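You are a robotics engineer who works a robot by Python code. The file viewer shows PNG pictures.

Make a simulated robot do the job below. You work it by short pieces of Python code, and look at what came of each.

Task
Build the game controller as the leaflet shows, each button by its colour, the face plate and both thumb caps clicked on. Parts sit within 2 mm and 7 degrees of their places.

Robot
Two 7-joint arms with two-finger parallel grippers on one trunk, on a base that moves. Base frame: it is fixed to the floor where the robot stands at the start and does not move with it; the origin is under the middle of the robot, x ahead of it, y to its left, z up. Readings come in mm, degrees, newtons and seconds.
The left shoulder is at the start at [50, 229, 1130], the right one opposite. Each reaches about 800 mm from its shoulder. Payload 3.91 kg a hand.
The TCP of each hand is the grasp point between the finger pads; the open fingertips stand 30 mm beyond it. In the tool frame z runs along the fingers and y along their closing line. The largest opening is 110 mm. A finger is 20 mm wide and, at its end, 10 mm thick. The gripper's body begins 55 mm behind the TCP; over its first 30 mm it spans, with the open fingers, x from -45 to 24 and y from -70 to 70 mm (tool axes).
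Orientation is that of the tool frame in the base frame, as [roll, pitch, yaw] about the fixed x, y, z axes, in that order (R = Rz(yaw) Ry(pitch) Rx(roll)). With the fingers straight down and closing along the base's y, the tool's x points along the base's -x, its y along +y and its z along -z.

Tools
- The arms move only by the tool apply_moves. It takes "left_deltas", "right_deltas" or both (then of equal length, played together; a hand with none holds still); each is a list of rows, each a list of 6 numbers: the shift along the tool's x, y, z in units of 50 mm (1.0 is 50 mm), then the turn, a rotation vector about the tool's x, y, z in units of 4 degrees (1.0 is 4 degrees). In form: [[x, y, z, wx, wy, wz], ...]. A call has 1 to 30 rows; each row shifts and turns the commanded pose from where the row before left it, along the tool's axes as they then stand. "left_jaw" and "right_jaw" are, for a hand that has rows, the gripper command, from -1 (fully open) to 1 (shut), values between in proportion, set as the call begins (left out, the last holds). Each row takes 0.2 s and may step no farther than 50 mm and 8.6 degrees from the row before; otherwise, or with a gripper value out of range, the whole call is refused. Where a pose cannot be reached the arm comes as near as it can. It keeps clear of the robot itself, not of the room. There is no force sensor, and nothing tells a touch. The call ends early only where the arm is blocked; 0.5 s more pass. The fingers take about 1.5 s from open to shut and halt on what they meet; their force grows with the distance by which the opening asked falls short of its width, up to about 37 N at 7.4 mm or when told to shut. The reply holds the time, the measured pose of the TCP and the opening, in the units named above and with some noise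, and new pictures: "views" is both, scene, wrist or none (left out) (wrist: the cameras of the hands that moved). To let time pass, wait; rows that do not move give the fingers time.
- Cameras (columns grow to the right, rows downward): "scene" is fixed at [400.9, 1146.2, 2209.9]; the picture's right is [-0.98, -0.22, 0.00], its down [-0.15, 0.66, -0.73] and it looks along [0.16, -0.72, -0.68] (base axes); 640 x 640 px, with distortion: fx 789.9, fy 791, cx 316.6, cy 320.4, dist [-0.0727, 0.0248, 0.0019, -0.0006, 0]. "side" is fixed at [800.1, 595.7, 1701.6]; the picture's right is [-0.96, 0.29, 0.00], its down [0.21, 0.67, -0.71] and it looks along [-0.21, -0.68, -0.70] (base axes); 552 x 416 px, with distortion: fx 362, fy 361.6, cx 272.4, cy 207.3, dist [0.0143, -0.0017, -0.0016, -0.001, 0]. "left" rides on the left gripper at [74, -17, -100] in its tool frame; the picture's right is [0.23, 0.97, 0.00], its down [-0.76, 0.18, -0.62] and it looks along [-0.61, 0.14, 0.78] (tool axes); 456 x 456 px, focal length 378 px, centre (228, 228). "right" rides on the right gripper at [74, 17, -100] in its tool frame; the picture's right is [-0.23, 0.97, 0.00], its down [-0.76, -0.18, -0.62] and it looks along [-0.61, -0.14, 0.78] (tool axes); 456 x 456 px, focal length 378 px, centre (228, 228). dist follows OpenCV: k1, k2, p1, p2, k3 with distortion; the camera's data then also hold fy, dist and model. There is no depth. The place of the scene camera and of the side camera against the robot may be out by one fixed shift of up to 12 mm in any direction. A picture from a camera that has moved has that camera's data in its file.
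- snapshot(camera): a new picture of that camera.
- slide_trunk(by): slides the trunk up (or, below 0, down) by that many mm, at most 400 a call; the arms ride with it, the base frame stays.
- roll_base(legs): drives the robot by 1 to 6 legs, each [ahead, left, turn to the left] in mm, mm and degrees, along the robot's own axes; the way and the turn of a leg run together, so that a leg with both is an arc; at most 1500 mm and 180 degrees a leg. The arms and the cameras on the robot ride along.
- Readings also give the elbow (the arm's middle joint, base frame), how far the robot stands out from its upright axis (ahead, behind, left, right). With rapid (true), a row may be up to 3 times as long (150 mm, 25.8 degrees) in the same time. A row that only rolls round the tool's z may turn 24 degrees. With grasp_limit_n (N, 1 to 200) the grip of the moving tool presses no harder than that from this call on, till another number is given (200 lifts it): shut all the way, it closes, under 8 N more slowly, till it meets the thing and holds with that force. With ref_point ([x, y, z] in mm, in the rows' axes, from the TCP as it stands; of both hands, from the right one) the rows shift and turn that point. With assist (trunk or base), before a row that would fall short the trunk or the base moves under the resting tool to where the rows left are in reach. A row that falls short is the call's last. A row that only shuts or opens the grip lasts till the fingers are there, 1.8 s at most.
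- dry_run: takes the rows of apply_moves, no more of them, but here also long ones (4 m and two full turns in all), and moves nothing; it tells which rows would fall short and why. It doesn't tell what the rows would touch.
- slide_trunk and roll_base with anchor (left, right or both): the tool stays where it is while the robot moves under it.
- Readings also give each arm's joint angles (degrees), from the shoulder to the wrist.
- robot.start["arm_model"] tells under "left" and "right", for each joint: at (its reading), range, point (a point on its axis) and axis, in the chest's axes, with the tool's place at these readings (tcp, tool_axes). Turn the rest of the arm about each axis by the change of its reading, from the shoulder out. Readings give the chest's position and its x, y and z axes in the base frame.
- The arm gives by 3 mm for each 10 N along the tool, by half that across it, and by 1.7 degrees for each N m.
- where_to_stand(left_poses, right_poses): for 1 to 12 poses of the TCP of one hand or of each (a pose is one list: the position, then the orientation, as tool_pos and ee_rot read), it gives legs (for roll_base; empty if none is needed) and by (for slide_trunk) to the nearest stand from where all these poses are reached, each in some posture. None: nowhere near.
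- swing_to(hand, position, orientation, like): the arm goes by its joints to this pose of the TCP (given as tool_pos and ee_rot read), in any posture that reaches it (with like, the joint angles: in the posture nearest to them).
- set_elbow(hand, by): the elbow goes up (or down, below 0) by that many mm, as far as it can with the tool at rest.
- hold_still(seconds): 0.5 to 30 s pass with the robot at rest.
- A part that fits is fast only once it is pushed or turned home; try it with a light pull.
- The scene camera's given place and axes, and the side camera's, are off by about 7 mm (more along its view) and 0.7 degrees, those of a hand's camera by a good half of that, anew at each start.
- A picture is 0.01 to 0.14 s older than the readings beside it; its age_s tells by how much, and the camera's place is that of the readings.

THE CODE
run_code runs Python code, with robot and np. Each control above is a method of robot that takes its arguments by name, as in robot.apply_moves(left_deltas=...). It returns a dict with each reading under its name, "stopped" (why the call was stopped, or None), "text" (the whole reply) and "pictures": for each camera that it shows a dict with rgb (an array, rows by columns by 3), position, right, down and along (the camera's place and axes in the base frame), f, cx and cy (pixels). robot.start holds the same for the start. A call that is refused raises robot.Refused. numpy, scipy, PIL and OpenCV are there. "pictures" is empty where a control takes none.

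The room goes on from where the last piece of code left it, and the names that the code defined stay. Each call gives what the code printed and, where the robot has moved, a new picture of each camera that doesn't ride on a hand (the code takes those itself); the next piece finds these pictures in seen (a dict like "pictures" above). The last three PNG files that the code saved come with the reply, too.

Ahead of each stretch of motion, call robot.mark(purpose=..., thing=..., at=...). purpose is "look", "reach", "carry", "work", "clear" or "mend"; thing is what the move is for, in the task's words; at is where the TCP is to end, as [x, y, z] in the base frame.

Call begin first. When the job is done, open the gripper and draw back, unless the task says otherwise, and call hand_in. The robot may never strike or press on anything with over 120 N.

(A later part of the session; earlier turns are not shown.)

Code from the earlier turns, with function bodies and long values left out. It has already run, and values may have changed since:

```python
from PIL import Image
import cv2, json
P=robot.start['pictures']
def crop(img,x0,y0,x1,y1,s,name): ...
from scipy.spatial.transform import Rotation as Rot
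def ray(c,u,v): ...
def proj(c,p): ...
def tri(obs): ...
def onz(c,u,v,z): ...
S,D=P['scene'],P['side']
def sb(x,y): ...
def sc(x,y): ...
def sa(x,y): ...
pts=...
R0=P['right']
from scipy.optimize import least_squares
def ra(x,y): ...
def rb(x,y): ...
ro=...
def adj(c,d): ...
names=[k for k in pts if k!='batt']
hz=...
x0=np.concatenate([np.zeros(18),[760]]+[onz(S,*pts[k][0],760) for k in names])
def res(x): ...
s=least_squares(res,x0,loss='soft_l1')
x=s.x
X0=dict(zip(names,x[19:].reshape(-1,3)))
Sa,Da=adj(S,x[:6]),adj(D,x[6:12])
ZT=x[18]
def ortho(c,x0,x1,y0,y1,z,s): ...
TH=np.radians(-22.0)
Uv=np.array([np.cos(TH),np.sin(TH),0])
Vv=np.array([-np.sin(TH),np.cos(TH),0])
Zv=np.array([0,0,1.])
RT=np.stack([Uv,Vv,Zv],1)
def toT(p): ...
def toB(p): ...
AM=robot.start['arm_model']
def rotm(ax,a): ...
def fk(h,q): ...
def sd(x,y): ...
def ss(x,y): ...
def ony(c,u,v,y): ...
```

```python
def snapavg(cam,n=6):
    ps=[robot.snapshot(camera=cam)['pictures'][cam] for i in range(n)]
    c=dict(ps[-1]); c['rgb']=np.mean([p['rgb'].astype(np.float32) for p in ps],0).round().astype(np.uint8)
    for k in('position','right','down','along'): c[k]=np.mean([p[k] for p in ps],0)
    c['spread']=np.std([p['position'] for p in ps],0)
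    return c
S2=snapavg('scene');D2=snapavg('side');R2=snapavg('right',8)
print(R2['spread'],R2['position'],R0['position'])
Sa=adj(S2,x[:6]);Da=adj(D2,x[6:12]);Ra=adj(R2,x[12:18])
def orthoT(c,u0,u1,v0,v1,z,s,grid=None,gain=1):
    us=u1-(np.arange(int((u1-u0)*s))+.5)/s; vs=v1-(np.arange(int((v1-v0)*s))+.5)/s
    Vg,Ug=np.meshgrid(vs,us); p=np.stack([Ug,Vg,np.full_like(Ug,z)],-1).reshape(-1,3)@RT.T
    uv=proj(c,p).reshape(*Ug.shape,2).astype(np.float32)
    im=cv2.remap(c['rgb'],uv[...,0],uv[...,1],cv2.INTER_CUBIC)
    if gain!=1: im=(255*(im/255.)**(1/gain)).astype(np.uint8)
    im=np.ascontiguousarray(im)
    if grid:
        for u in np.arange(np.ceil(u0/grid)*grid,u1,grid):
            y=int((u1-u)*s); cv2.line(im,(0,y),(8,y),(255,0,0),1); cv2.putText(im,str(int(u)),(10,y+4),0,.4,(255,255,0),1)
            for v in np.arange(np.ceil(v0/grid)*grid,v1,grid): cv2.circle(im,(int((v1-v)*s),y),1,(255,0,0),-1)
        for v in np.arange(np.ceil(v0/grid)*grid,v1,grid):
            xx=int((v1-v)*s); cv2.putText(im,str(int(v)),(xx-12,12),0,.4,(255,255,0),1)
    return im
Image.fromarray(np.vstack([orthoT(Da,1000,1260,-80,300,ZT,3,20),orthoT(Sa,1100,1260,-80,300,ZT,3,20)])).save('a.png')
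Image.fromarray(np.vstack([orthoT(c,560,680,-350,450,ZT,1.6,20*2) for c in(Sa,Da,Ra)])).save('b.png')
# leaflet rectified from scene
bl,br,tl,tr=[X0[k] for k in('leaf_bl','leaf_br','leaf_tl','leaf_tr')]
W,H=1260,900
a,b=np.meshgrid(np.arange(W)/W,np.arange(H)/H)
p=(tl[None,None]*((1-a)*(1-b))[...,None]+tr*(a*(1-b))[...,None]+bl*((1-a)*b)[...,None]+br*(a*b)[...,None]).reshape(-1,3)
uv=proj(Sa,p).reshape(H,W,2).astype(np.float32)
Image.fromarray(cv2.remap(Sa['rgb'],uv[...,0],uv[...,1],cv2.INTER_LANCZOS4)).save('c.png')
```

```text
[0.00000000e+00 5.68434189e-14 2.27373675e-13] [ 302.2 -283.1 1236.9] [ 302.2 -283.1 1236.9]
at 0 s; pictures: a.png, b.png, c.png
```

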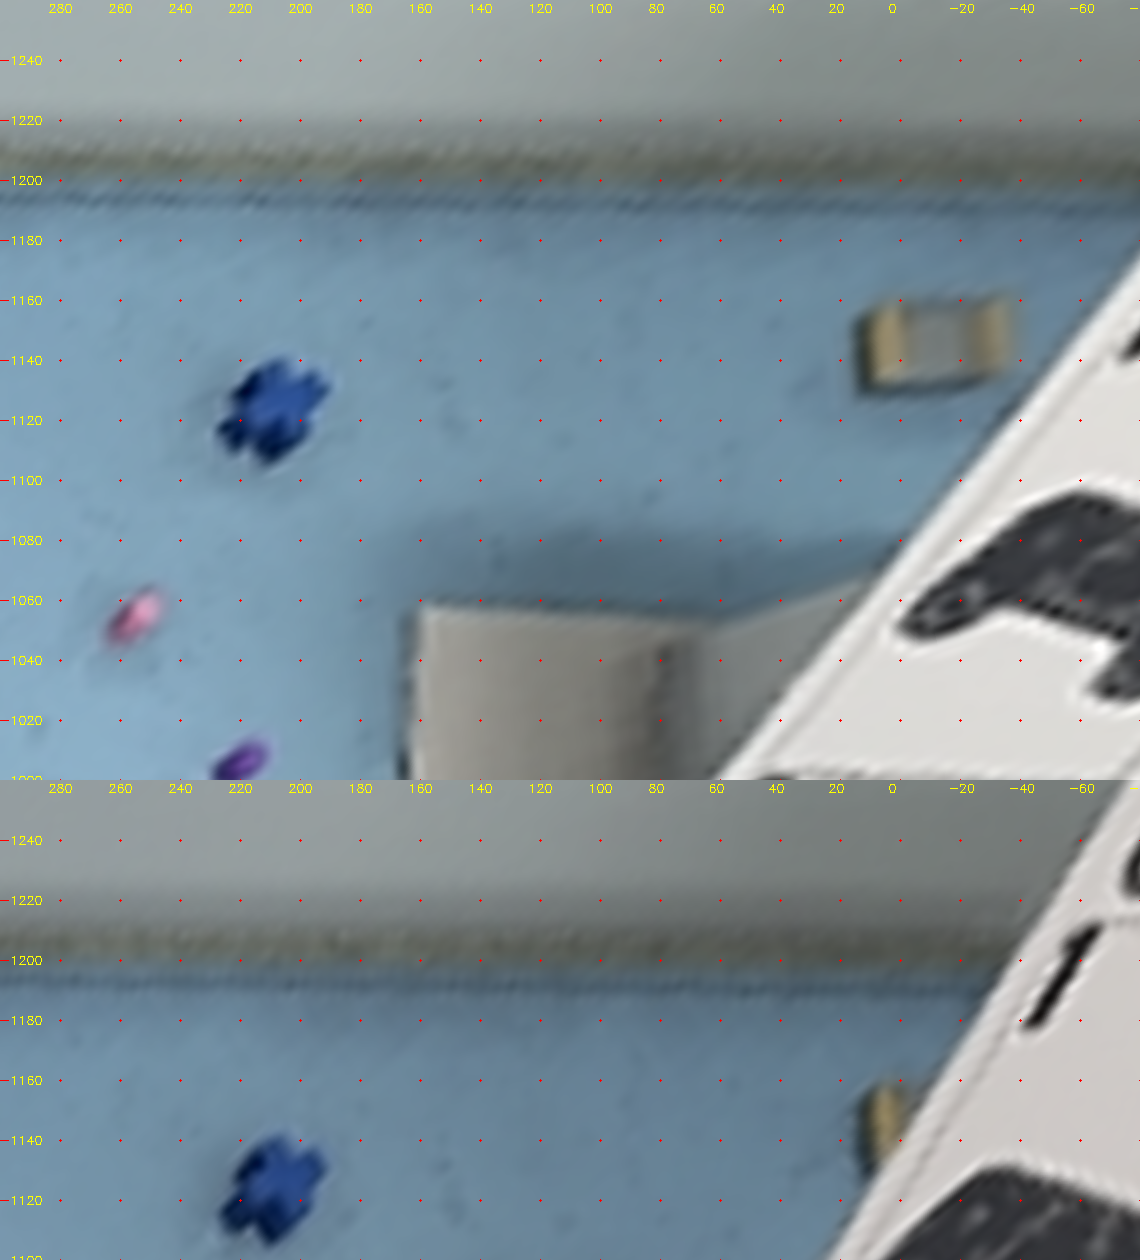

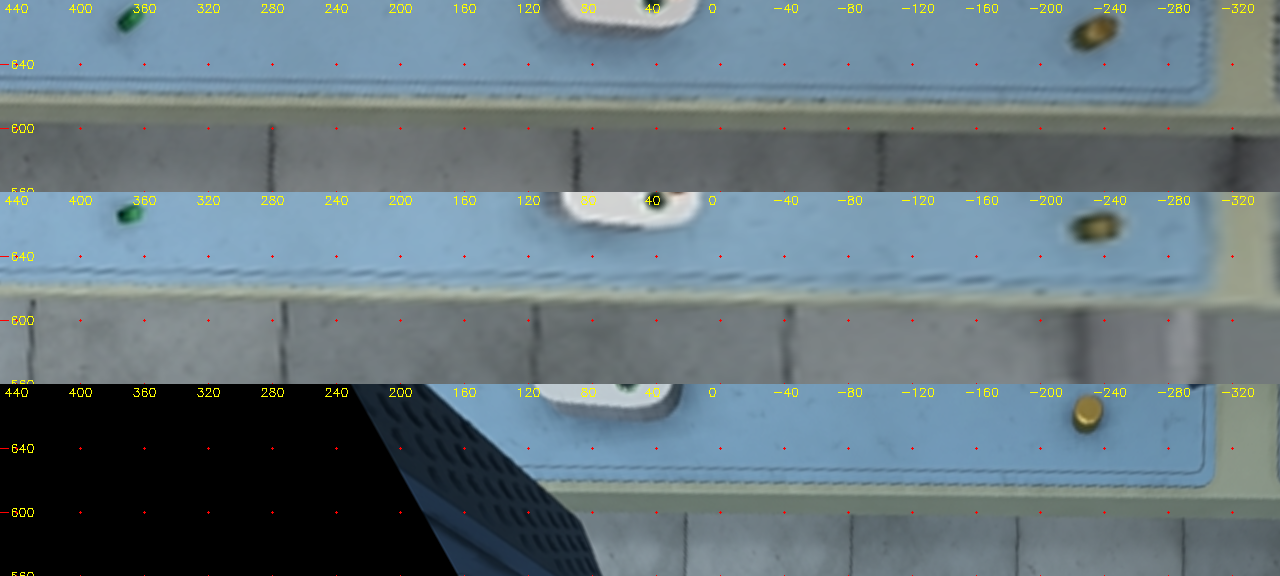

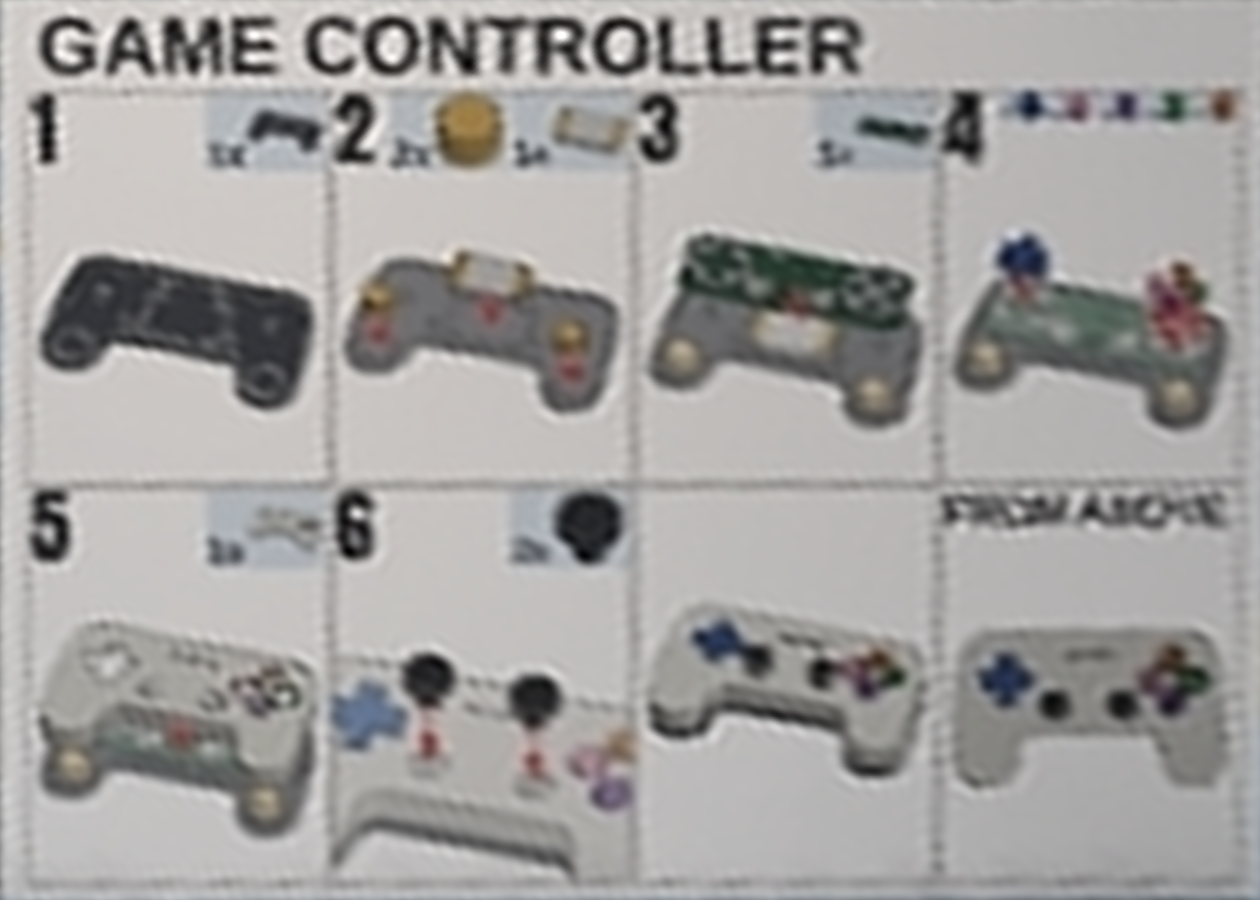

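```python
import time
from scipy.optimize import minimize
Lbl,Lbr,Ltl,Ltr=[toT(X0[k]) for k in('leaf_bl','leaf_br','leaf_tl','leaf_tr')]
Lo=Lbl; Le1=(Lbr-Lbl+Ltr-Ltl)/2; Lw=np.linalg.norm(Le1); Le1/=Lw; Le2=Ltl-Lbl; Le2-=Le1*(Le2@Le1); Lh=np.linalg.norm(Le2); Le2/=Lh; Ln=np.cross(Le1,Le2)
print(Lw,Lh,Ln)
def drect(p,o,e1,w,e2,h):
    d=p-o; a=np.clip(d@e1,0,w); b=np.clip(d@e2,0,h)
    return np.linalg.norm(d-a[:,None]*e1-b[:,None]*e2,axis=1)
So=np.array([1052,75,ZT]); Se2=(Lo+Le1*90+Le2*Lh*.7)-So; Se2-=Le1*(Se2@Le1); Sh=np.linalg.norm(Se2); Se2/=Sh
def dleaf(p): return np.minimum(drect(p,Lo,Le1,Lw,Le2,Lh),drect(p,So,Le1,236,Se2,Sh))
def spheres(h,p,R,J,half=70):
    sh,el,wr=J[1],J[3],J[5]; out=[]
    for t in np.linspace(.3,1,8): out.append([*(sh+(el-sh)*t),52])
    for t in np.linspace(0,1,16): out.append([*(el+(wr-el)*t),45-8*min(1,t*2)])
    out.append([*wr,52])
    for z in(-150,-120): out.append([*(p+R@[0,0,z]),47])
    for xx in(-35,14):
        for y in(-half+10,0,half-10):
            for z in(-65,-90): out.append([*(p+R@[xx,y,z]),13])
    out.append([*(p+R@[80,17 if h=='right' else -17,-108]),26])
    return np.array(out)
def Rz(a): return rotm([0,0,1],np.radians(a))
def world(h,q,st):  # st: u,v,heading(rel. table),chest z
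    p,R,J,A=fk(h,q); Rb=Rz(st[2]); t=np.array([st[0],st[1],st[3]])
    return Rb@p+t,Rb@R,J@Rb.T+t
def clear(h,q,st,half=70):
    p,R,J=world(h,q,st); s_=spheres(h,p,R,J,half)
    return dleaf(s_[:,:3])-s_[:,3], 1212-s_[:,0]-s_[:,3], s_[:,2]-s_[:,3]-ZT
def bodyclear(st):
    Rb=Rz(st[2]); return np.array([612-(st[0]+(Rb@[10,y,0])[0]+75) for y in(140,-140)])
BAT=np.array([1143,-8,ZT+3]); bang=np.radians(5)
bl_ax=np.array([-np.sin(bang),np.cos(bang),0]); bs_ax=np.array([np.cos(bang),np.sin(bang),0])
def search(h,yax,n=14,maxtilt=50,seed=0):
    rg=np.array(AM[h]['range']);rng=np.random.default_rng(seed);out=[]
    for i in range(n):
        sg=1 if h=='left' else -1
        z0=np.r_[rng.uniform(30,90),rng.uniform(10,90),rng.uniform(-60,60),rng.uniform(20,50),rng.uniform(-100,100),rng.uniform(20,80),rng.uniform(-150,150),400,rng.uniform(-200,400),-sg*45,1250,0]
        def eq(z):
            p,R,J=world(h,z[:7],z[7:11]); return np.r_[(p+R[:,2]*24-BAT)/10,np.cross(R[:,1],yax)@np.stack([Zv,np.cross(Zv,yax)],1)*10]
        def ie(z):
            p,R,J=world(h,z[:7],z[7:11]); a,b,c=clear(h,z[:7],z[7:11],60)
            return np.r_[(a-z[11])/10,(b-z[11])/10,(c-10)/10,(bodyclear(z[7:11])-25)/10,(-R[2,2]-np.cos(np.radians(maxtilt)))*10]
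        bd=[(a+6,b-6) for a,b in rg]; bd[3]=(22,138)
        r=minimize(lambda z:-z[11]/10,z0,method='SLSQP',bounds=bd+[(200,600),(-500,800),(-90,90),(1050,1275),(-50,100)],constraints=[{'type':'eq','fun':eq},{'type':'ineq','fun':ie}],options={'maxiter':120})
        if np.abs(eq(r.x)).max()<.05 and ie(r.x).min()>-.05: out.append(r.x)
    out.sort(key=lambda z:-z[11]); return out
t0=time.time()
for nm,ya in(('long',bl_ax),('short',bs_ax)):
    o=search('left',ya,6)
    for z in o[:4]:
        p,R,J=world('left',z[:7],z[7:11]); print(nm,z.round(0),'z',R[:,2].round(2),'x',R[:,0].round(2),'wr',J[5].round(0),'el',J[3].round(0),'sh',J[1].round(0))
    print(time.time()-t0)
```

```text
416.37132996797374 301.2799947606889 [-0.87401938  0.05118491  0.48318757]
long [ 128.  138.  -84.   30. -121.   58.  155.  370. -364.  -79. 1193.  -29.] z [ 0.43  0.04 -0.9 ] x [-0.9  -0.08 -0.44] wr [1050.  -16. 1006.] el [ 792. -161. 1061.] sh [ 604. -370. 1193.]
17.03927516937256
short [  16.   63.  -19.   36.  -50.   53.  -88.  364.  178.  -69. 1203.   11.] z [ 0.07 -0.76 -0.64] x [ 0.06 -0.64  0.77] wr [1129.  155.  951.] el [ 871.  258. 1065.] sh [ 596.  214. 1203.]
short [  79.   50.  -94.   47.  -42.   49.  111.  394.  141.  -41. 1078.   10.] z [ 0.06 -0.72 -0.69] x [-0.06  0.69 -0.72] wr [1129.  147.  960.] el [ 888.  310. 1034.] sh [ 582.  281. 1078.]
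short [ 120.   72.  141.   55.   39.   51.   63.  376.  -36.  -71. 1186.    6.] z [ 0.03 -0.33 -0.94] x [-0.08  0.94 -0.33] wr [1137.   63. 1015.] el [ 918.   10. 1214.] sh [ 609.  -10. 1186.]
short [-1.000e+00  9.300e+01 -6.400e+01  5.300e+01 -1.300e+01  4.400e+01
  9.300e+01  3.740e+02  1.400e+01 -7.600e+01  1.213e+03  5.000e+00] z [ 0.02 -0.26 -0.96] x [-0.08  0.96 -0.26] wr [1138.   48. 1019.] el [ 911.   88. 1213.] sh [ 608.   22. 1213.]
26.93357276916504
at 0 s; pictures: none, as the robot has not moved
```

```python
def pose(r,h):
    return np.array(r[h+'_tool_pos'],float),Rot.from_euler('xyz',r[h+'_ee_rot'],degrees=True).as_matrix()
def overlay(c,h,r,s=7,half=60):
    p,R=pose(r,h); uv=proj(c,p+R@[0,0,-90])[0]; x0,y0=int(uv[0]-half),int(max(0,uv[1]-half))
    im=np.array(Image.fromarray(c['rgb']).crop((x0,y0,x0+2*half,y0+2*half)).resize((2*half*s,2*half*s),Image.LANCZOS))
    im=(255*(im/255.)**.65).astype(np.uint8)
    def L(a,b,col):
        q=(proj(c,[p+R@a,p+R@b])-[x0,y0]+.5)*s; cv2.line(im,tuple(q[0].astype(int)),tuple(q[1].astype(int)),col,1)
    for z in(-55,-85):
        cs=[[-45,-70,z],[24,-70,z],[24,70,z],[-45,70,z]]
        for i in range(4): L(cs[i],cs[(i+1)%4],(255,0,0))
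    for y in(-60,60): L([-10,y,30],[10,y,30],(255,255,0))
    L([0,0,0],[0,0,-190],(0,255,0))
    L([74,17 if h=='right' else -17,-100],[0,0,-100],(0,255,255))
    return im
Image.fromarray(np.hstack([overlay(Sa,'left',robot.start,6,70),overlay(Sa,'right',robot.start,7,60)])).save('a.png')
Image.fromarray(np.hstack([overlay(Da,'left',robot.start,6,70),overlay(Da,'right',robot.start,7,60)])).save('b.png')
def search2(h,dyaw,tilt,n=3,seed=0,xs=1,bm=25,off=6):
    a=bang+np.radians(dyaw); d=np.array([np.sin(a),-np.cos(a),0]); t=np.radians(tilt)
    zt=d*np.sin(t)-Zv*np.cos(t); xt=xs*(d*np.cos(t)+Zv*np.sin(t)); Rt=np.stack([xt,np.cross(zt,xt),zt],1)
    tip=BAT+bl_ax*off; pt=tip-zt*30; pt[2]=ZT+1+30*np.cos(t)+10*np.sin(t)
    rg=np.array(AM[h]['range']);rng=np.random.default_rng(seed);out=[]
    for i in range(n):
        z0=np.r_[rng.uniform(30,80),rng.uniform(40,90),rng.uniform(-60,20),rng.uniform(30,50),rng.uniform(-80,-20),rng.uniform(30,70),-90*xs,400,rng.uniform(100,300),-45,1200,0]
        def eq(z):
            p,R,J=world(h,z[:7],z[7:11]); return np.r_[(p-pt)/10,Rot.from_matrix(R.T@Rt).as_rotvec()*10]
        def ie(z):
            a,b,c=clear(h,z[:7],z[7:11],70); return np.r_[(a-z[11])/10,(bodyclear(z[7:11])-bm)/10]
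        bd=[(a+6,b-6) for a,b in rg]; bd[3]=(25,138)
        r=minimize(lambda z:-z[11]/10,z0,method='SLSQP',bounds=bd+[(200,600),(-500,800),(-60,0),(1050,1275),(-50,100)],constraints=[{'type':'eq','fun':eq},{'type':'ineq','fun':ie}],options={'maxiter':60})
        if np.abs(eq(r.x)).max()<.05 and ie(r.x).min()>-.05: out.append(r.x)
    out.sort(key=lambda z:-z[11]); return out
np.set_printoptions(suppress=True,linewidth=200)
for dy in(0,12,22):
    for tl_ in(25,45,60):
        o=search2('left',dy,tl_,1)
        if not o: print(dy,tl_,None);continue
        z=o[0];p,R,J=world('left',z[:7],z[7:11]);a,b,c=clear('left',z[:7],z[7:11],70)
        print(dy,tl_,z.round(0),'wall',b.min().round(),'tab',c.min().round(),'wr',J[5].round(0),'el',J[3].round(0),'sh',J[1].round(0))
```

```text
0 25 [  66.   62.  -54.   53.  -92.   75.  -40.  386.  223.  -60. 1050.   15.] wall -1.0 tab 64.0 wr [1134.   91. 1015.] el [915. 295. 996.] sh [ 609.  295. 1050.]
0 45 [  57.   49.  -73.   35.  -47.   45.  -76.  393.  218.  -53. 1202.   30.] wall 2.0 tab 37.0 wr [1129.  153.  974.] el [ 895.  302. 1089.] sh [ 606.  315. 1202.]
0 60 [  51.   44.  -60.   27.  -34.   49.  -97.  396.  218.  -51. 1197.   22.] wall 3.0 tab 14.0 wr [1126.  188.  930.] el [ 880.  307. 1055.] sh [ 604.  326. 1197.]
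12 25 [  58.   60.  -41.   59. -105.   76.  -23.  386.  232.  -60. 1050.   13.] wall 7.0 tab 64.0 wr [1115.   87. 1015.] el [910. 303. 975.] sh [ 609.  303. 1050.]
12 45 [  61.   43.  -81.   35.  -50.   35.  -63.  380.  215.  -48. 1209.   14.] wall 16.0 tab 37.0 wr [1097.  147.  974.] el [ 871.  304. 1094.] sh [ 584.  331. 1209.]
12 60 [  52.   40.  -64.   34.  -35.   33.  -88.  383.  216.  -46. 1201.    2.] wall 21.0 tab 14.0 wr [1087.  180.  930.] el [ 856.  326. 1055.] sh [ 582.  340. 1201.]
22 25 [  57.   71. -108.   46.  -28.   32.  -62.  361.   28.  -60. 1275.  -21.] wall 16.0 tab 64.0 wr [1100.   81. 1015.] el [ 881.  160. 1205.] sh [ 585.   99. 1275.]
22 45 [  67.   52. -102.   52.  -47.   16.  -43.  385.  216.  -51. 1218.    5.] wall 29.0 tab 37.0 wr [1072.  137.  974.] el [ 894.  319. 1133.] sh [ 595.  320. 1218.]
22 60 [  53.   38.  -70.   39.  -37.   20.  -78.  375.  214.  -43. 1205.  -10.] wall 37.0 tab 14.0 wr [1056.  168.  930.] el [ 841.  334. 1058.] sh [ 567.  347. 1205.]
at 0 s; pictures: a.png, b.png
```

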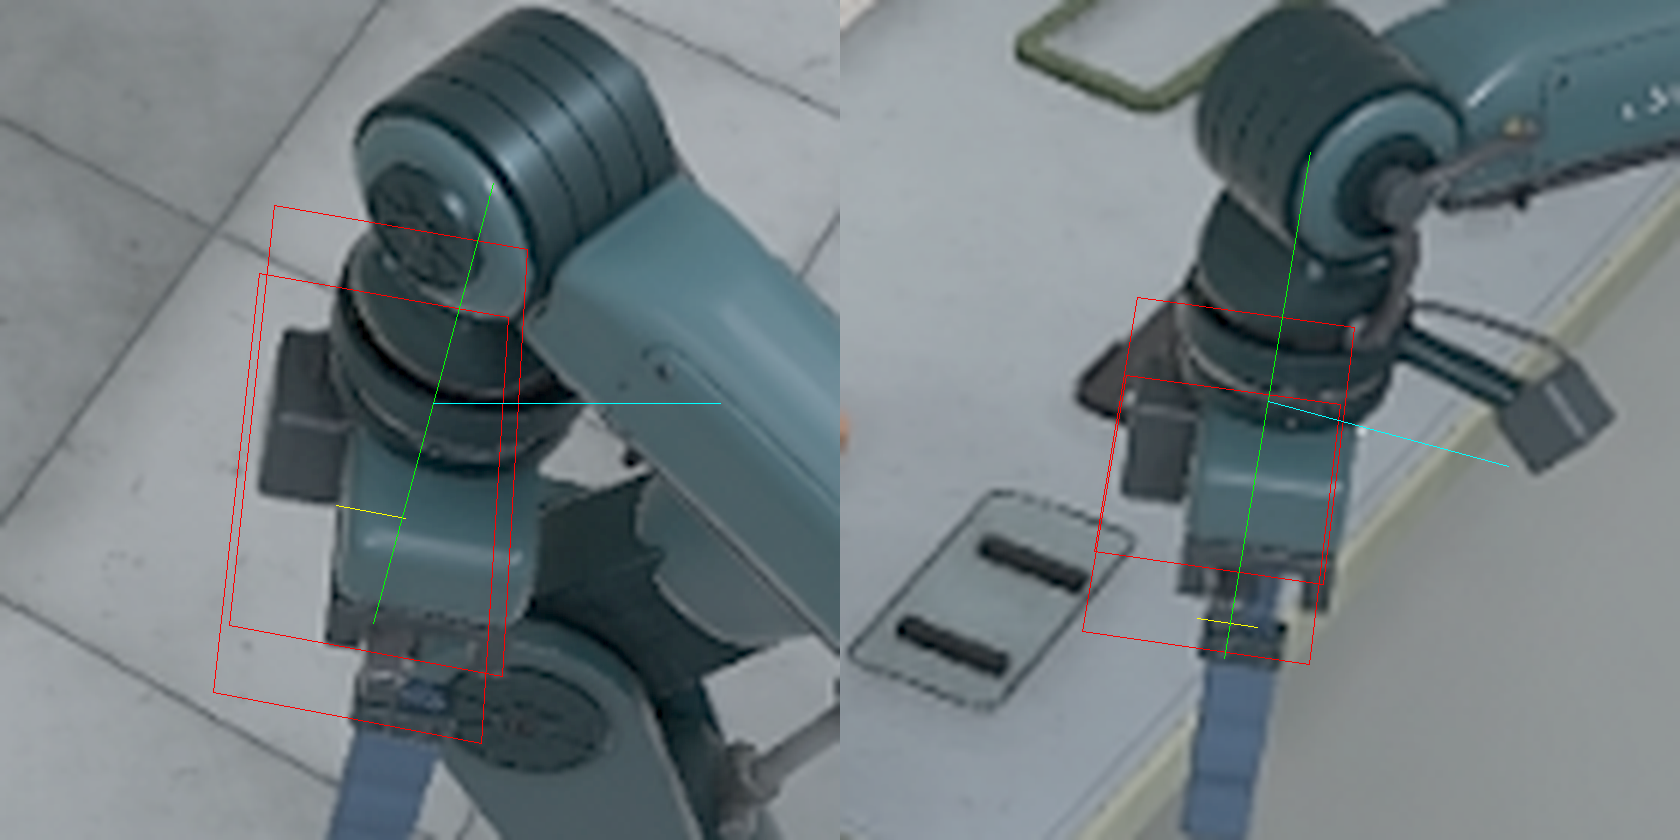

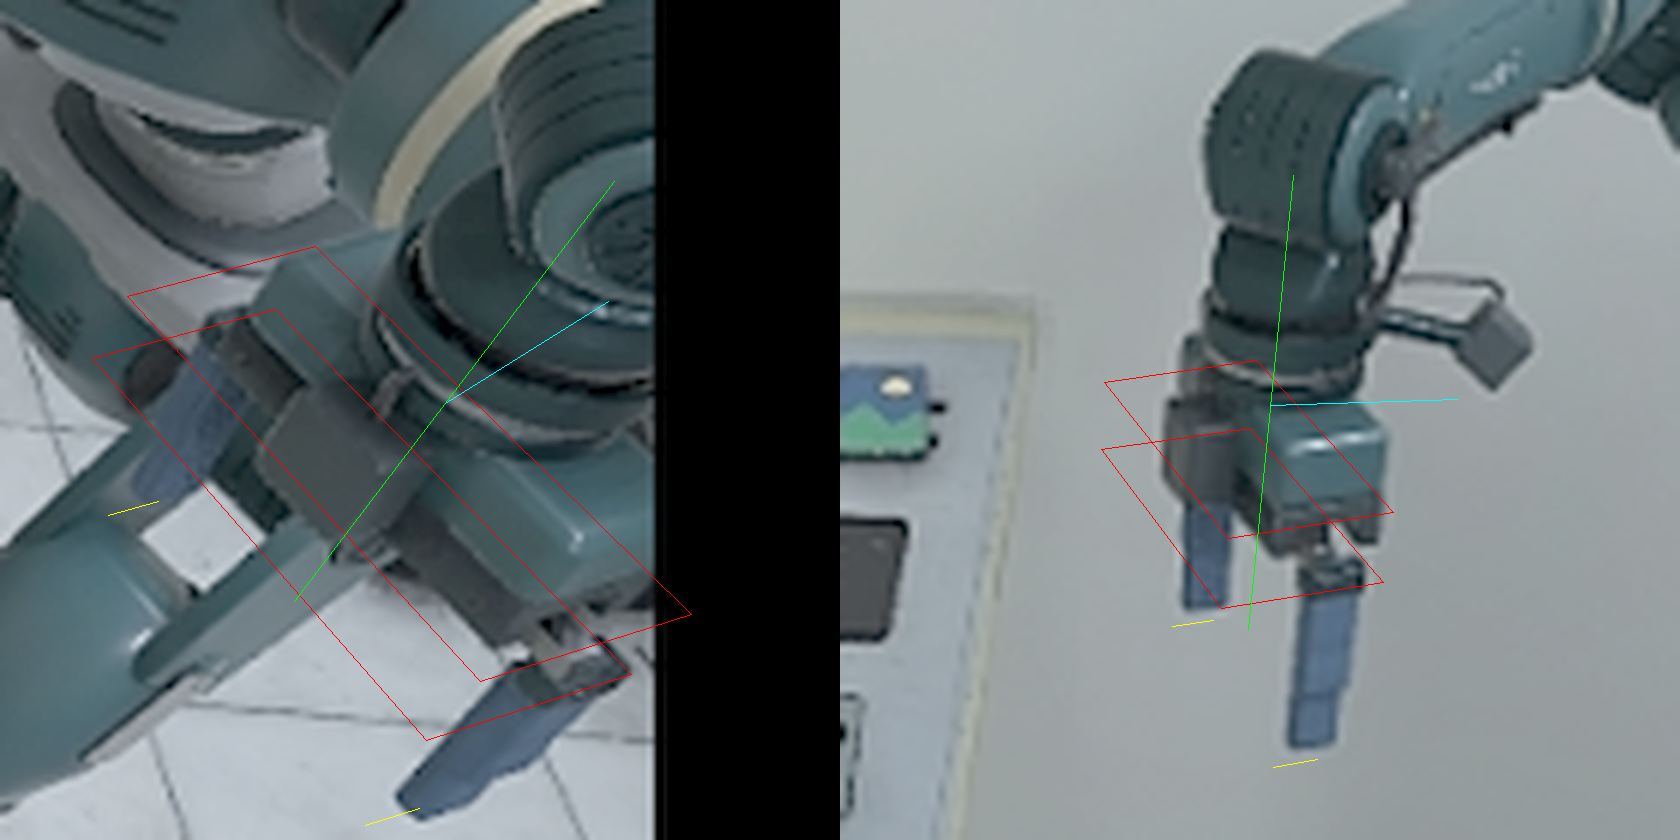

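```python
LOG=[]   # hand-camera views with readings
last=robot.start
def stand(r):
    xx,yy,hd=r['robot x, y, heading']; t=toT([xx,yy,0]); return np.array([t[0],t[1],hd+22.0])
def leg_to(r,u,v,hd):
    s_=stand(r); d=Rz(-s_[2])@np.array([u-s_[0],v-s_[1],0]); th=hd-s_[2]
    k=1 if abs(th)<1e-6 else np.radians(th/2)/np.sin(np.radians(th/2))
    d=Rz(-th/2)@d*k; return [round(float(d[0]),1),round(float(d[1]),1),round(float(th),1)]
lg=leg_to(last,401,213,-10); print(lg)
robot.mark(purpose='reach',thing='motor',at=[523,-458,843])
last=robot.roll_base(legs=[lg]); print(last['text']); print(stand(last))
def grab(h,tag=None):
    c=robot.snapshot(camera=h)['pictures'][h]; c=dict(c); c['hand']=h; c['tool']=pose(last,h); c['w']=last[h+'_gripper_width']; c['tag']=tag; LOG.append(c); return c
cl=grab('left','standA');cr=grab('right','standA')
def show(cs,name='a.png',s=2,g=1):
    im=np.hstack([c['rgb'] for c in cs]); im=(255*(im/255.)**(1/g)).astype(np.uint8)
    Image.fromarray(im).resize((int(im.shape[1]*s),int(im.shape[0]*s)),Image.LANCZOS).save(name)
show([cl,cr])
```

```text
[423.6, 173.3, -31.9]
time_s: 3.0
left_tool_pos: [882.1, 209.4, 1110.3]
left_ee_rot: [180.0, 0.0, 149.5]
left_gripper_width: 110.5
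left_joint angles: [12.6, 109.8, 14.3, 125.6, -57.9, 99.4, -141.4]
left_elbow: [761.3, 482.0, 1243.2]
right_tool_pos: [630.5, -395.2, 1135.8]
right_ee_rot: [-179.8, 0.0, 149.4]
right_gripper_width: 109.9
right_joint angles: [-18.5, 127.4, 37.1, 109.0, -52.5, 90.2, -142.6]
right_elbow: [330.4, -416.8, 1311.9]
trunk travel left (down, up): [-350.0, 153.0]
robot x, y, heading: [455.9, 50.0, -30.4]
stands out: [424.0, 295.0, 592.0, 542.0]
chest position: [456.9, 53.7, 1130.6]
chest axes: [[0.8617, -0.5075, -0.0004], [0.5075, 0.8617, -0.0002], [0.0004, 0.0, 1.0]]
[403.97278963 217.14233867  -8.4       ]
at 3 s; pictures: scene, side, a.png
```

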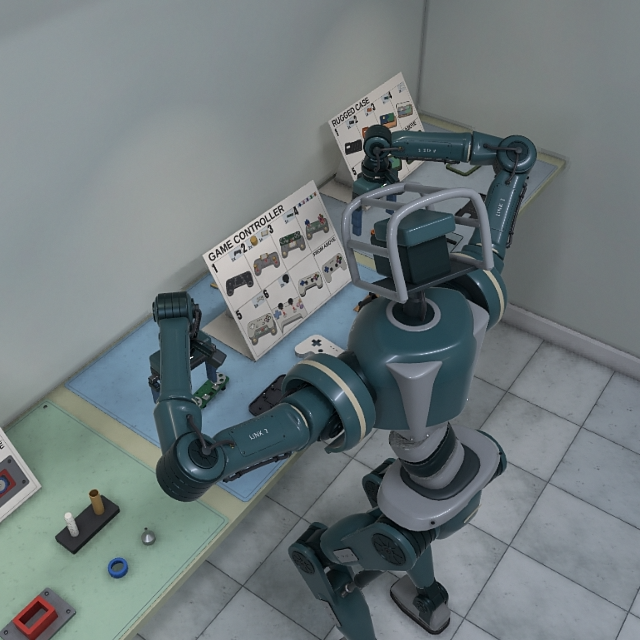

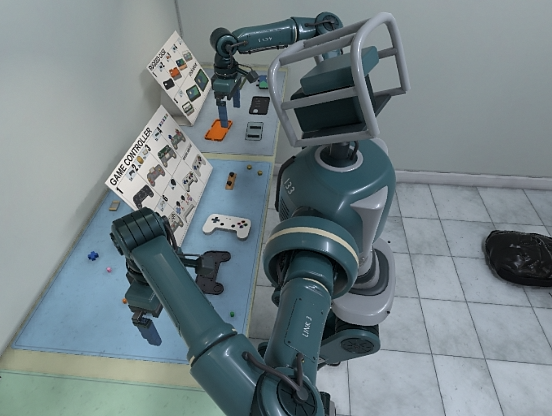

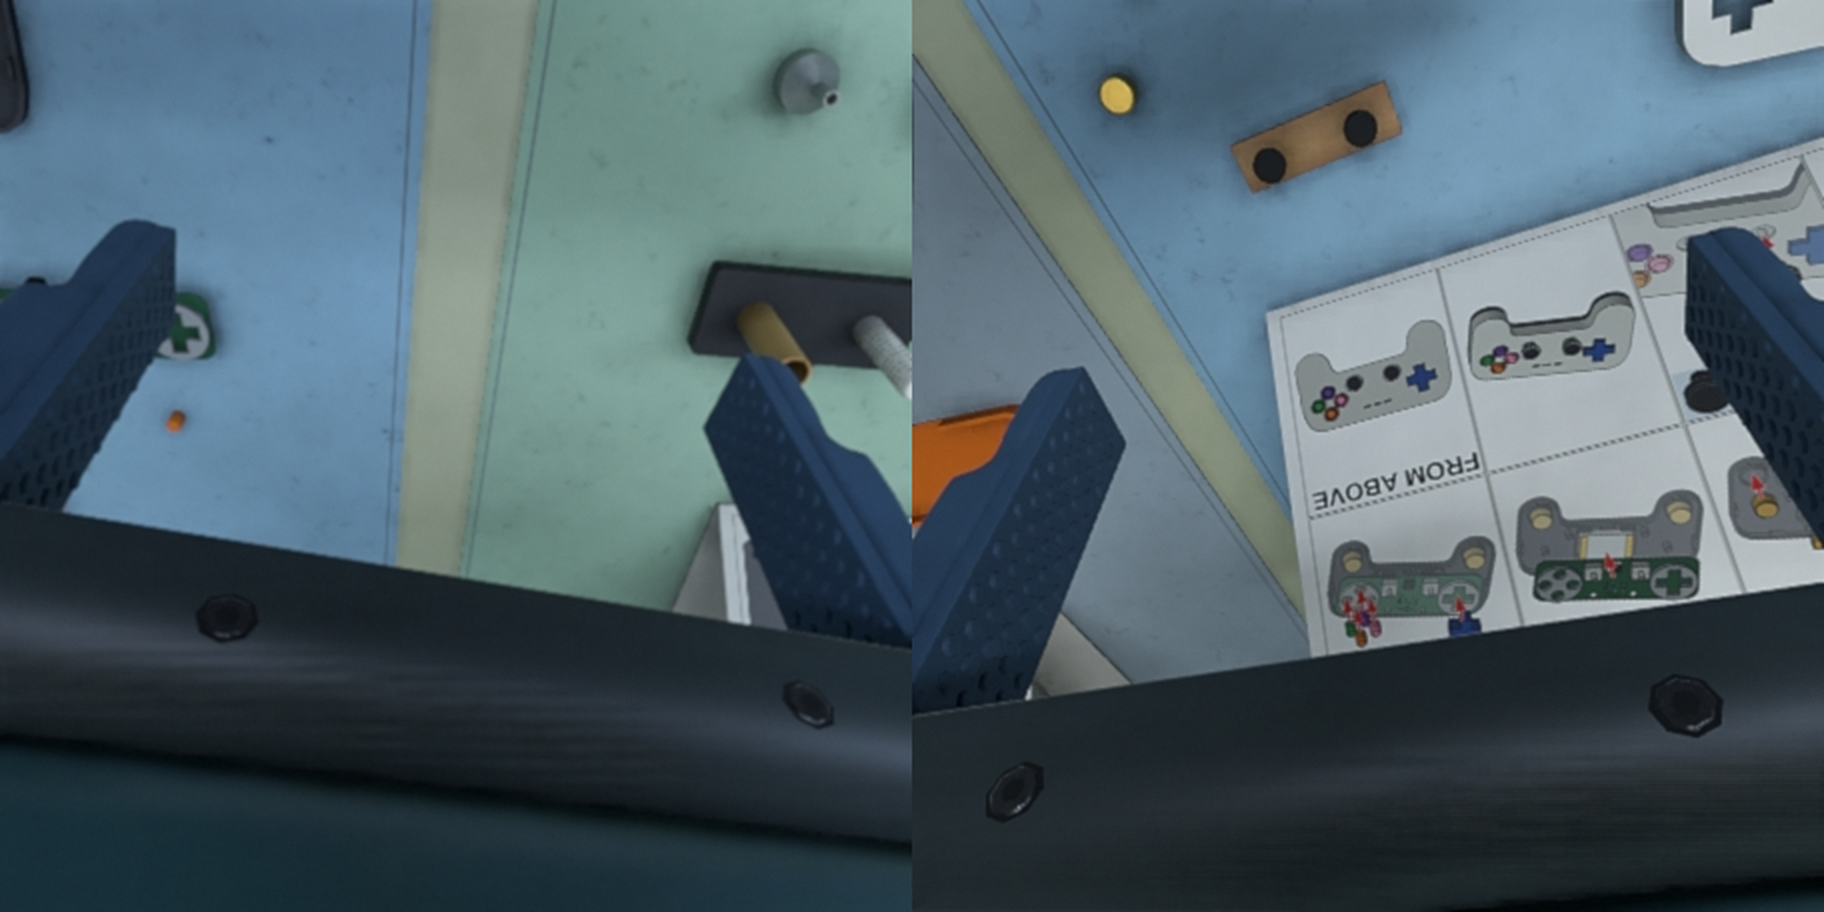

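```python
def rel(c):
    p,R=c['tool']; return R.T@(np.array(c['position'])-p), R.T@np.stack([c['right'],c['down'],c['along']],1)
for c in(cl,cr): print(*rel(c),c['f'],c['age_s'],sep='\n')
for h in('left','right'):
    c=dict(P[h]);c['tool']=pose(robot.start,h);c['hand']=h;c['w']=robot.start[h+'_gripper_width'];c['tag']='start';LOG.insert(0,c);print(*rel(c),sep='\n')
im=cr['rgb'][130:335,180:456][::-1,::-1]
Image.fromarray(im).resize((276*5,205*5),Image.LANCZOS).save('a.png')
def zoom(c,x0,y0,x1,y1,s,g=1,marks=None,tick=10):
    im=np.array(Image.fromarray(c['rgb']).crop((x0,y0,x1,y1)).resize(((x1-x0)*s,(y1-y0)*s),Image.BICUBIC))
    im=np.ascontiguousarray((255*(im/255.)**(1/g)).astype(np.uint8))
    for xx in range(-(-x0//tick)*tick,x1,tick):
        X=int((xx-x0+.5)*s); cv2.line(im,(X,0),(X,6),(255,255,0),1); cv2.putText(im,str(xx),(X-12,18),0,.38,(255,255,0),1)
    for yy in range(-(-y0//tick)*tick,y1,tick):
        Y=int((yy-y0+.5)*s); cv2.line(im,(0,Y),(6,Y),(255,255,0),1); cv2.putText(im,str(yy),(8,Y+4),0,.38,(255,255,0),1)
    if marks is not None:
        for m in marks:
            q=((np.array(m)-[x0,y0]+.5)*s).round().astype(int); cv2.circle(im,tuple(q),2,(255,0,0),-1)
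    return im
def fm(c):
    p,R=c['tool']; return proj(c,[p+R@[xx,sy*c['w']/2,z] for xx in(-10,10) for sy in(-1,1) for z in(30,20,10,0)])
Image.fromarray(np.vstack([np.hstack([zoom(c,*b,6,1.6,fm(c)) for b in bs]) for c,bs in((P['left']|{'tool':pose(robot.start,'left'),'w':110.5},[(10,90,130,220),(330,160,450,290)]),(LOG[0],[(10,160,130,290),(336,90,456,220)]))])).save('b.png')
```

```text
[  74.03408318  -18.5406183  -100.9       ]
[[ 0.22773063 -0.76123953 -0.60715765]
 [ 0.97375763  0.17810245  0.14177306]
 [ 0.0002     -0.6234      0.7819    ]]
378.5
0.109
[  72.89191514   17.99777404 -101.06343967]
[[-0.22683761 -0.76053615 -0.60833933]
 [ 0.97388916 -0.1788363  -0.13974418]
 [-0.00249952 -0.62417955  0.78119256]]
378.5
0.117
[ 72.9 -16.8 -99.7]
[[ 0.2286 -0.7616 -0.6065]
 [ 0.9736  0.1782  0.143 ]
 [-0.0008 -0.6231  0.7822]]
[  74.4514198    15.86977413 -101.1300962 ]
[[-0.22880075 -0.76090302 -0.60728759]
 [ 0.97350082 -0.17857415 -0.14313792]
 [ 0.00049933 -0.62397292  0.78156111]]
at 3 s; pictures: a.png, b.png
```

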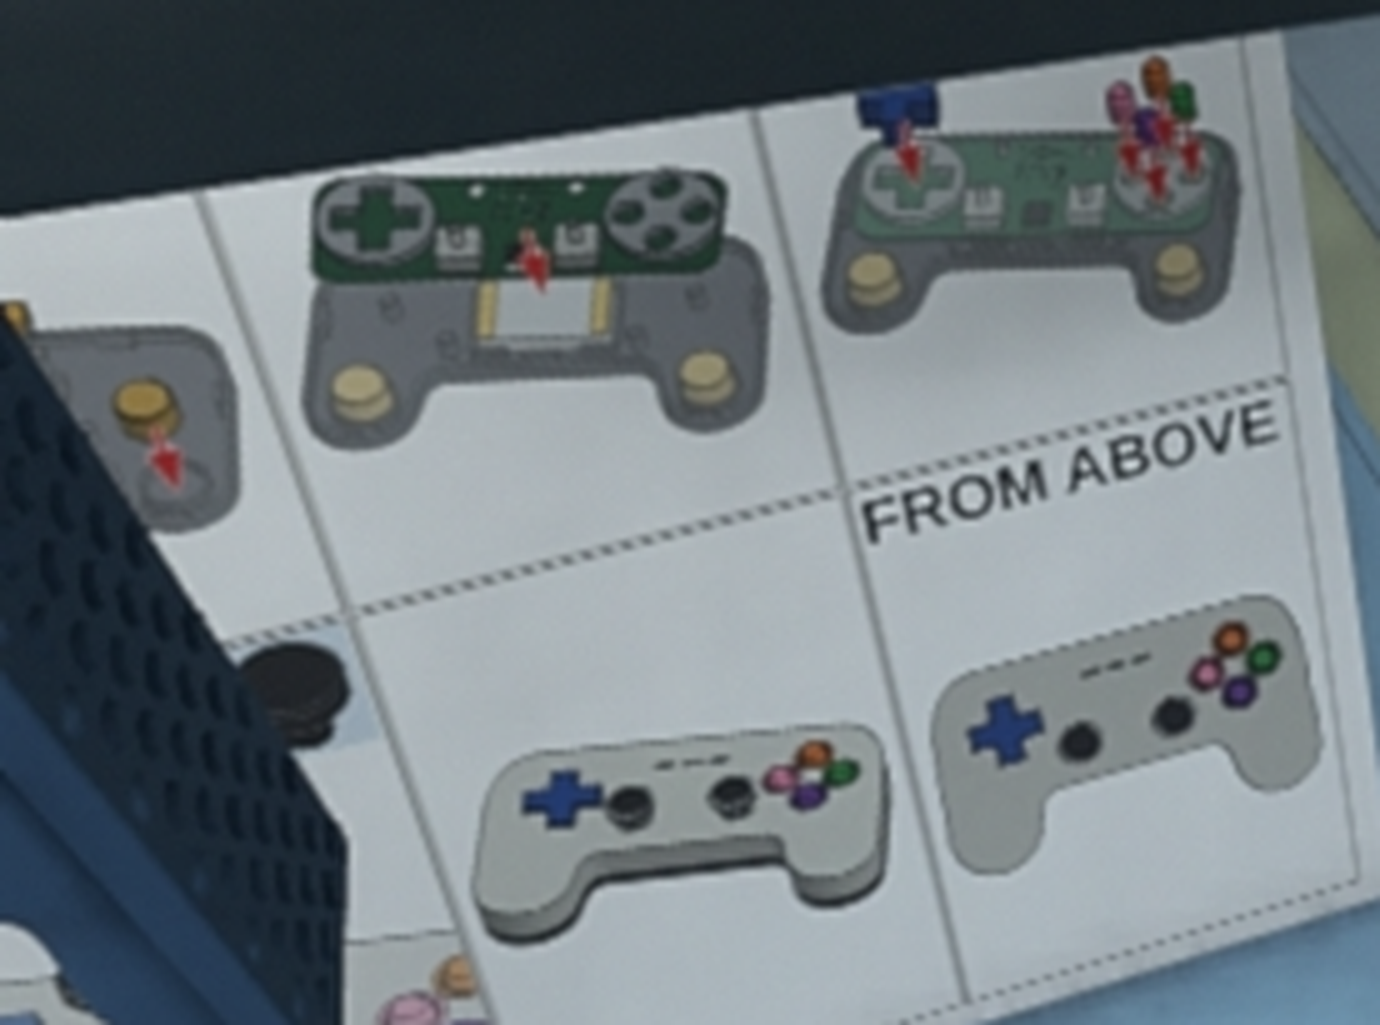

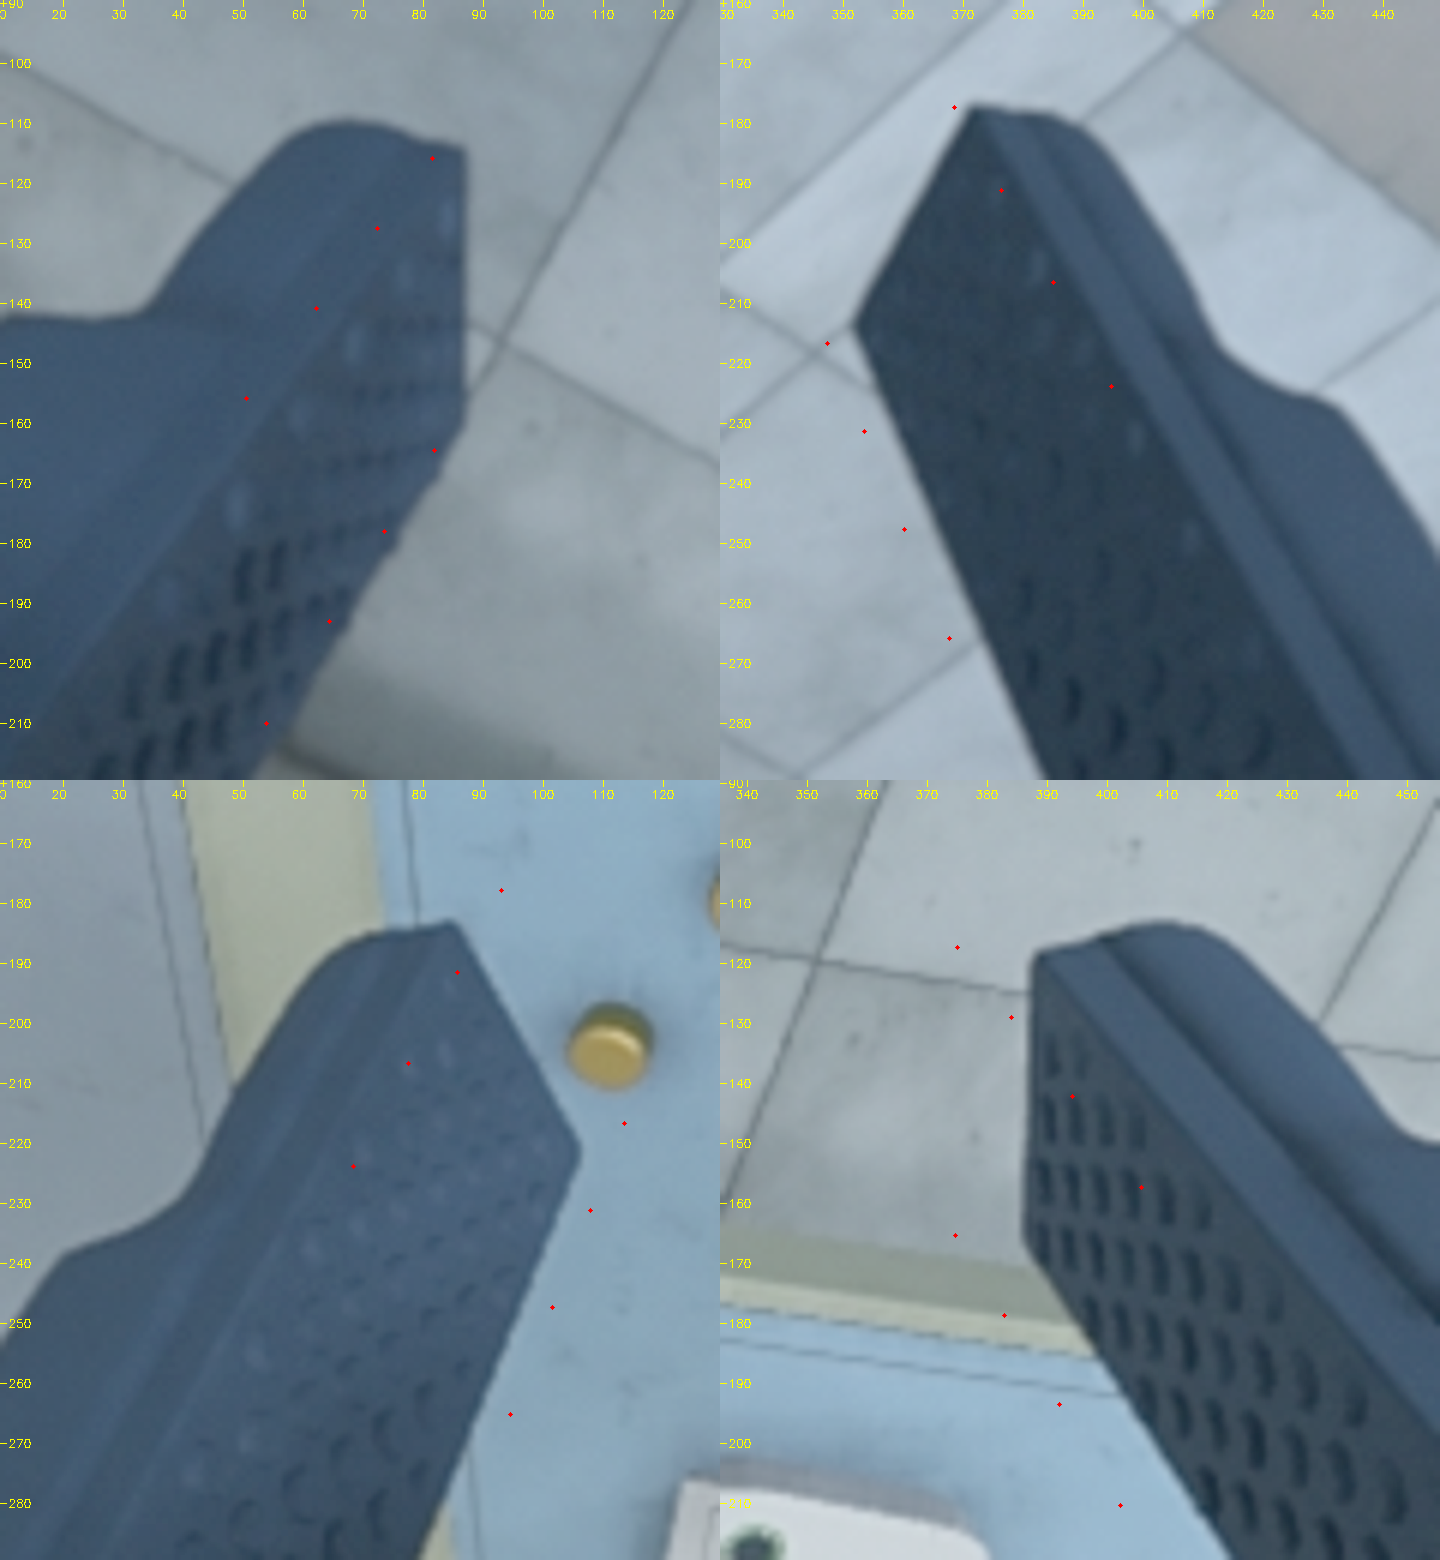

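```python
print(np.linalg.norm(P['left']['position']-P['right']['position']),np.linalg.norm(cl['position']-cr['position']),cl['position'],cr['position'])
a_=robot.snapshot(camera='right')['pictures']['right'];print(a_['position'],np.abs(a_['rgb'].astype(int)-cr['rgb']).mean(),a_['age_s'])
d_=robot.dry_run(right_deltas=[[0,0,1,0,0,0]]);print(d_)
def camR(c): 
    M=np.stack([c['right'],c['down'],c['along']],1);U,_,Vt=np.linalg.svd(M);return U@Vt
def relcam(a,b): return camR(a).T@(b['position']-a['position']), Rot.from_matrix(camR(a).T@camR(b)).as_rotvec(degrees=True)
print(relcam(P['left'],P['right']),relcam(cl,cr))
```

```text
622.0075240702479 618.9179994151083 [ 808.9  231.  1211.2] [ 577.1 -342.3 1236.8]
[ 577.1 -342.3 1236.8] 1.5974690930542732 0.117
{'stopped': None, 'text': 'every row is in reach', 'every row is in reach': '', 'pictures': {}}
(array([-619.13451862,  -25.3380544 ,  -54.0720894 ]), array([ -0.16366516, -16.60341745,  20.70246218])) (array([-616.33576445,  -23.53005563,  -51.34249647]), array([ -0.08393309, -16.49197962,  20.58321473]))
at 3 s; pictures: scene, side
```

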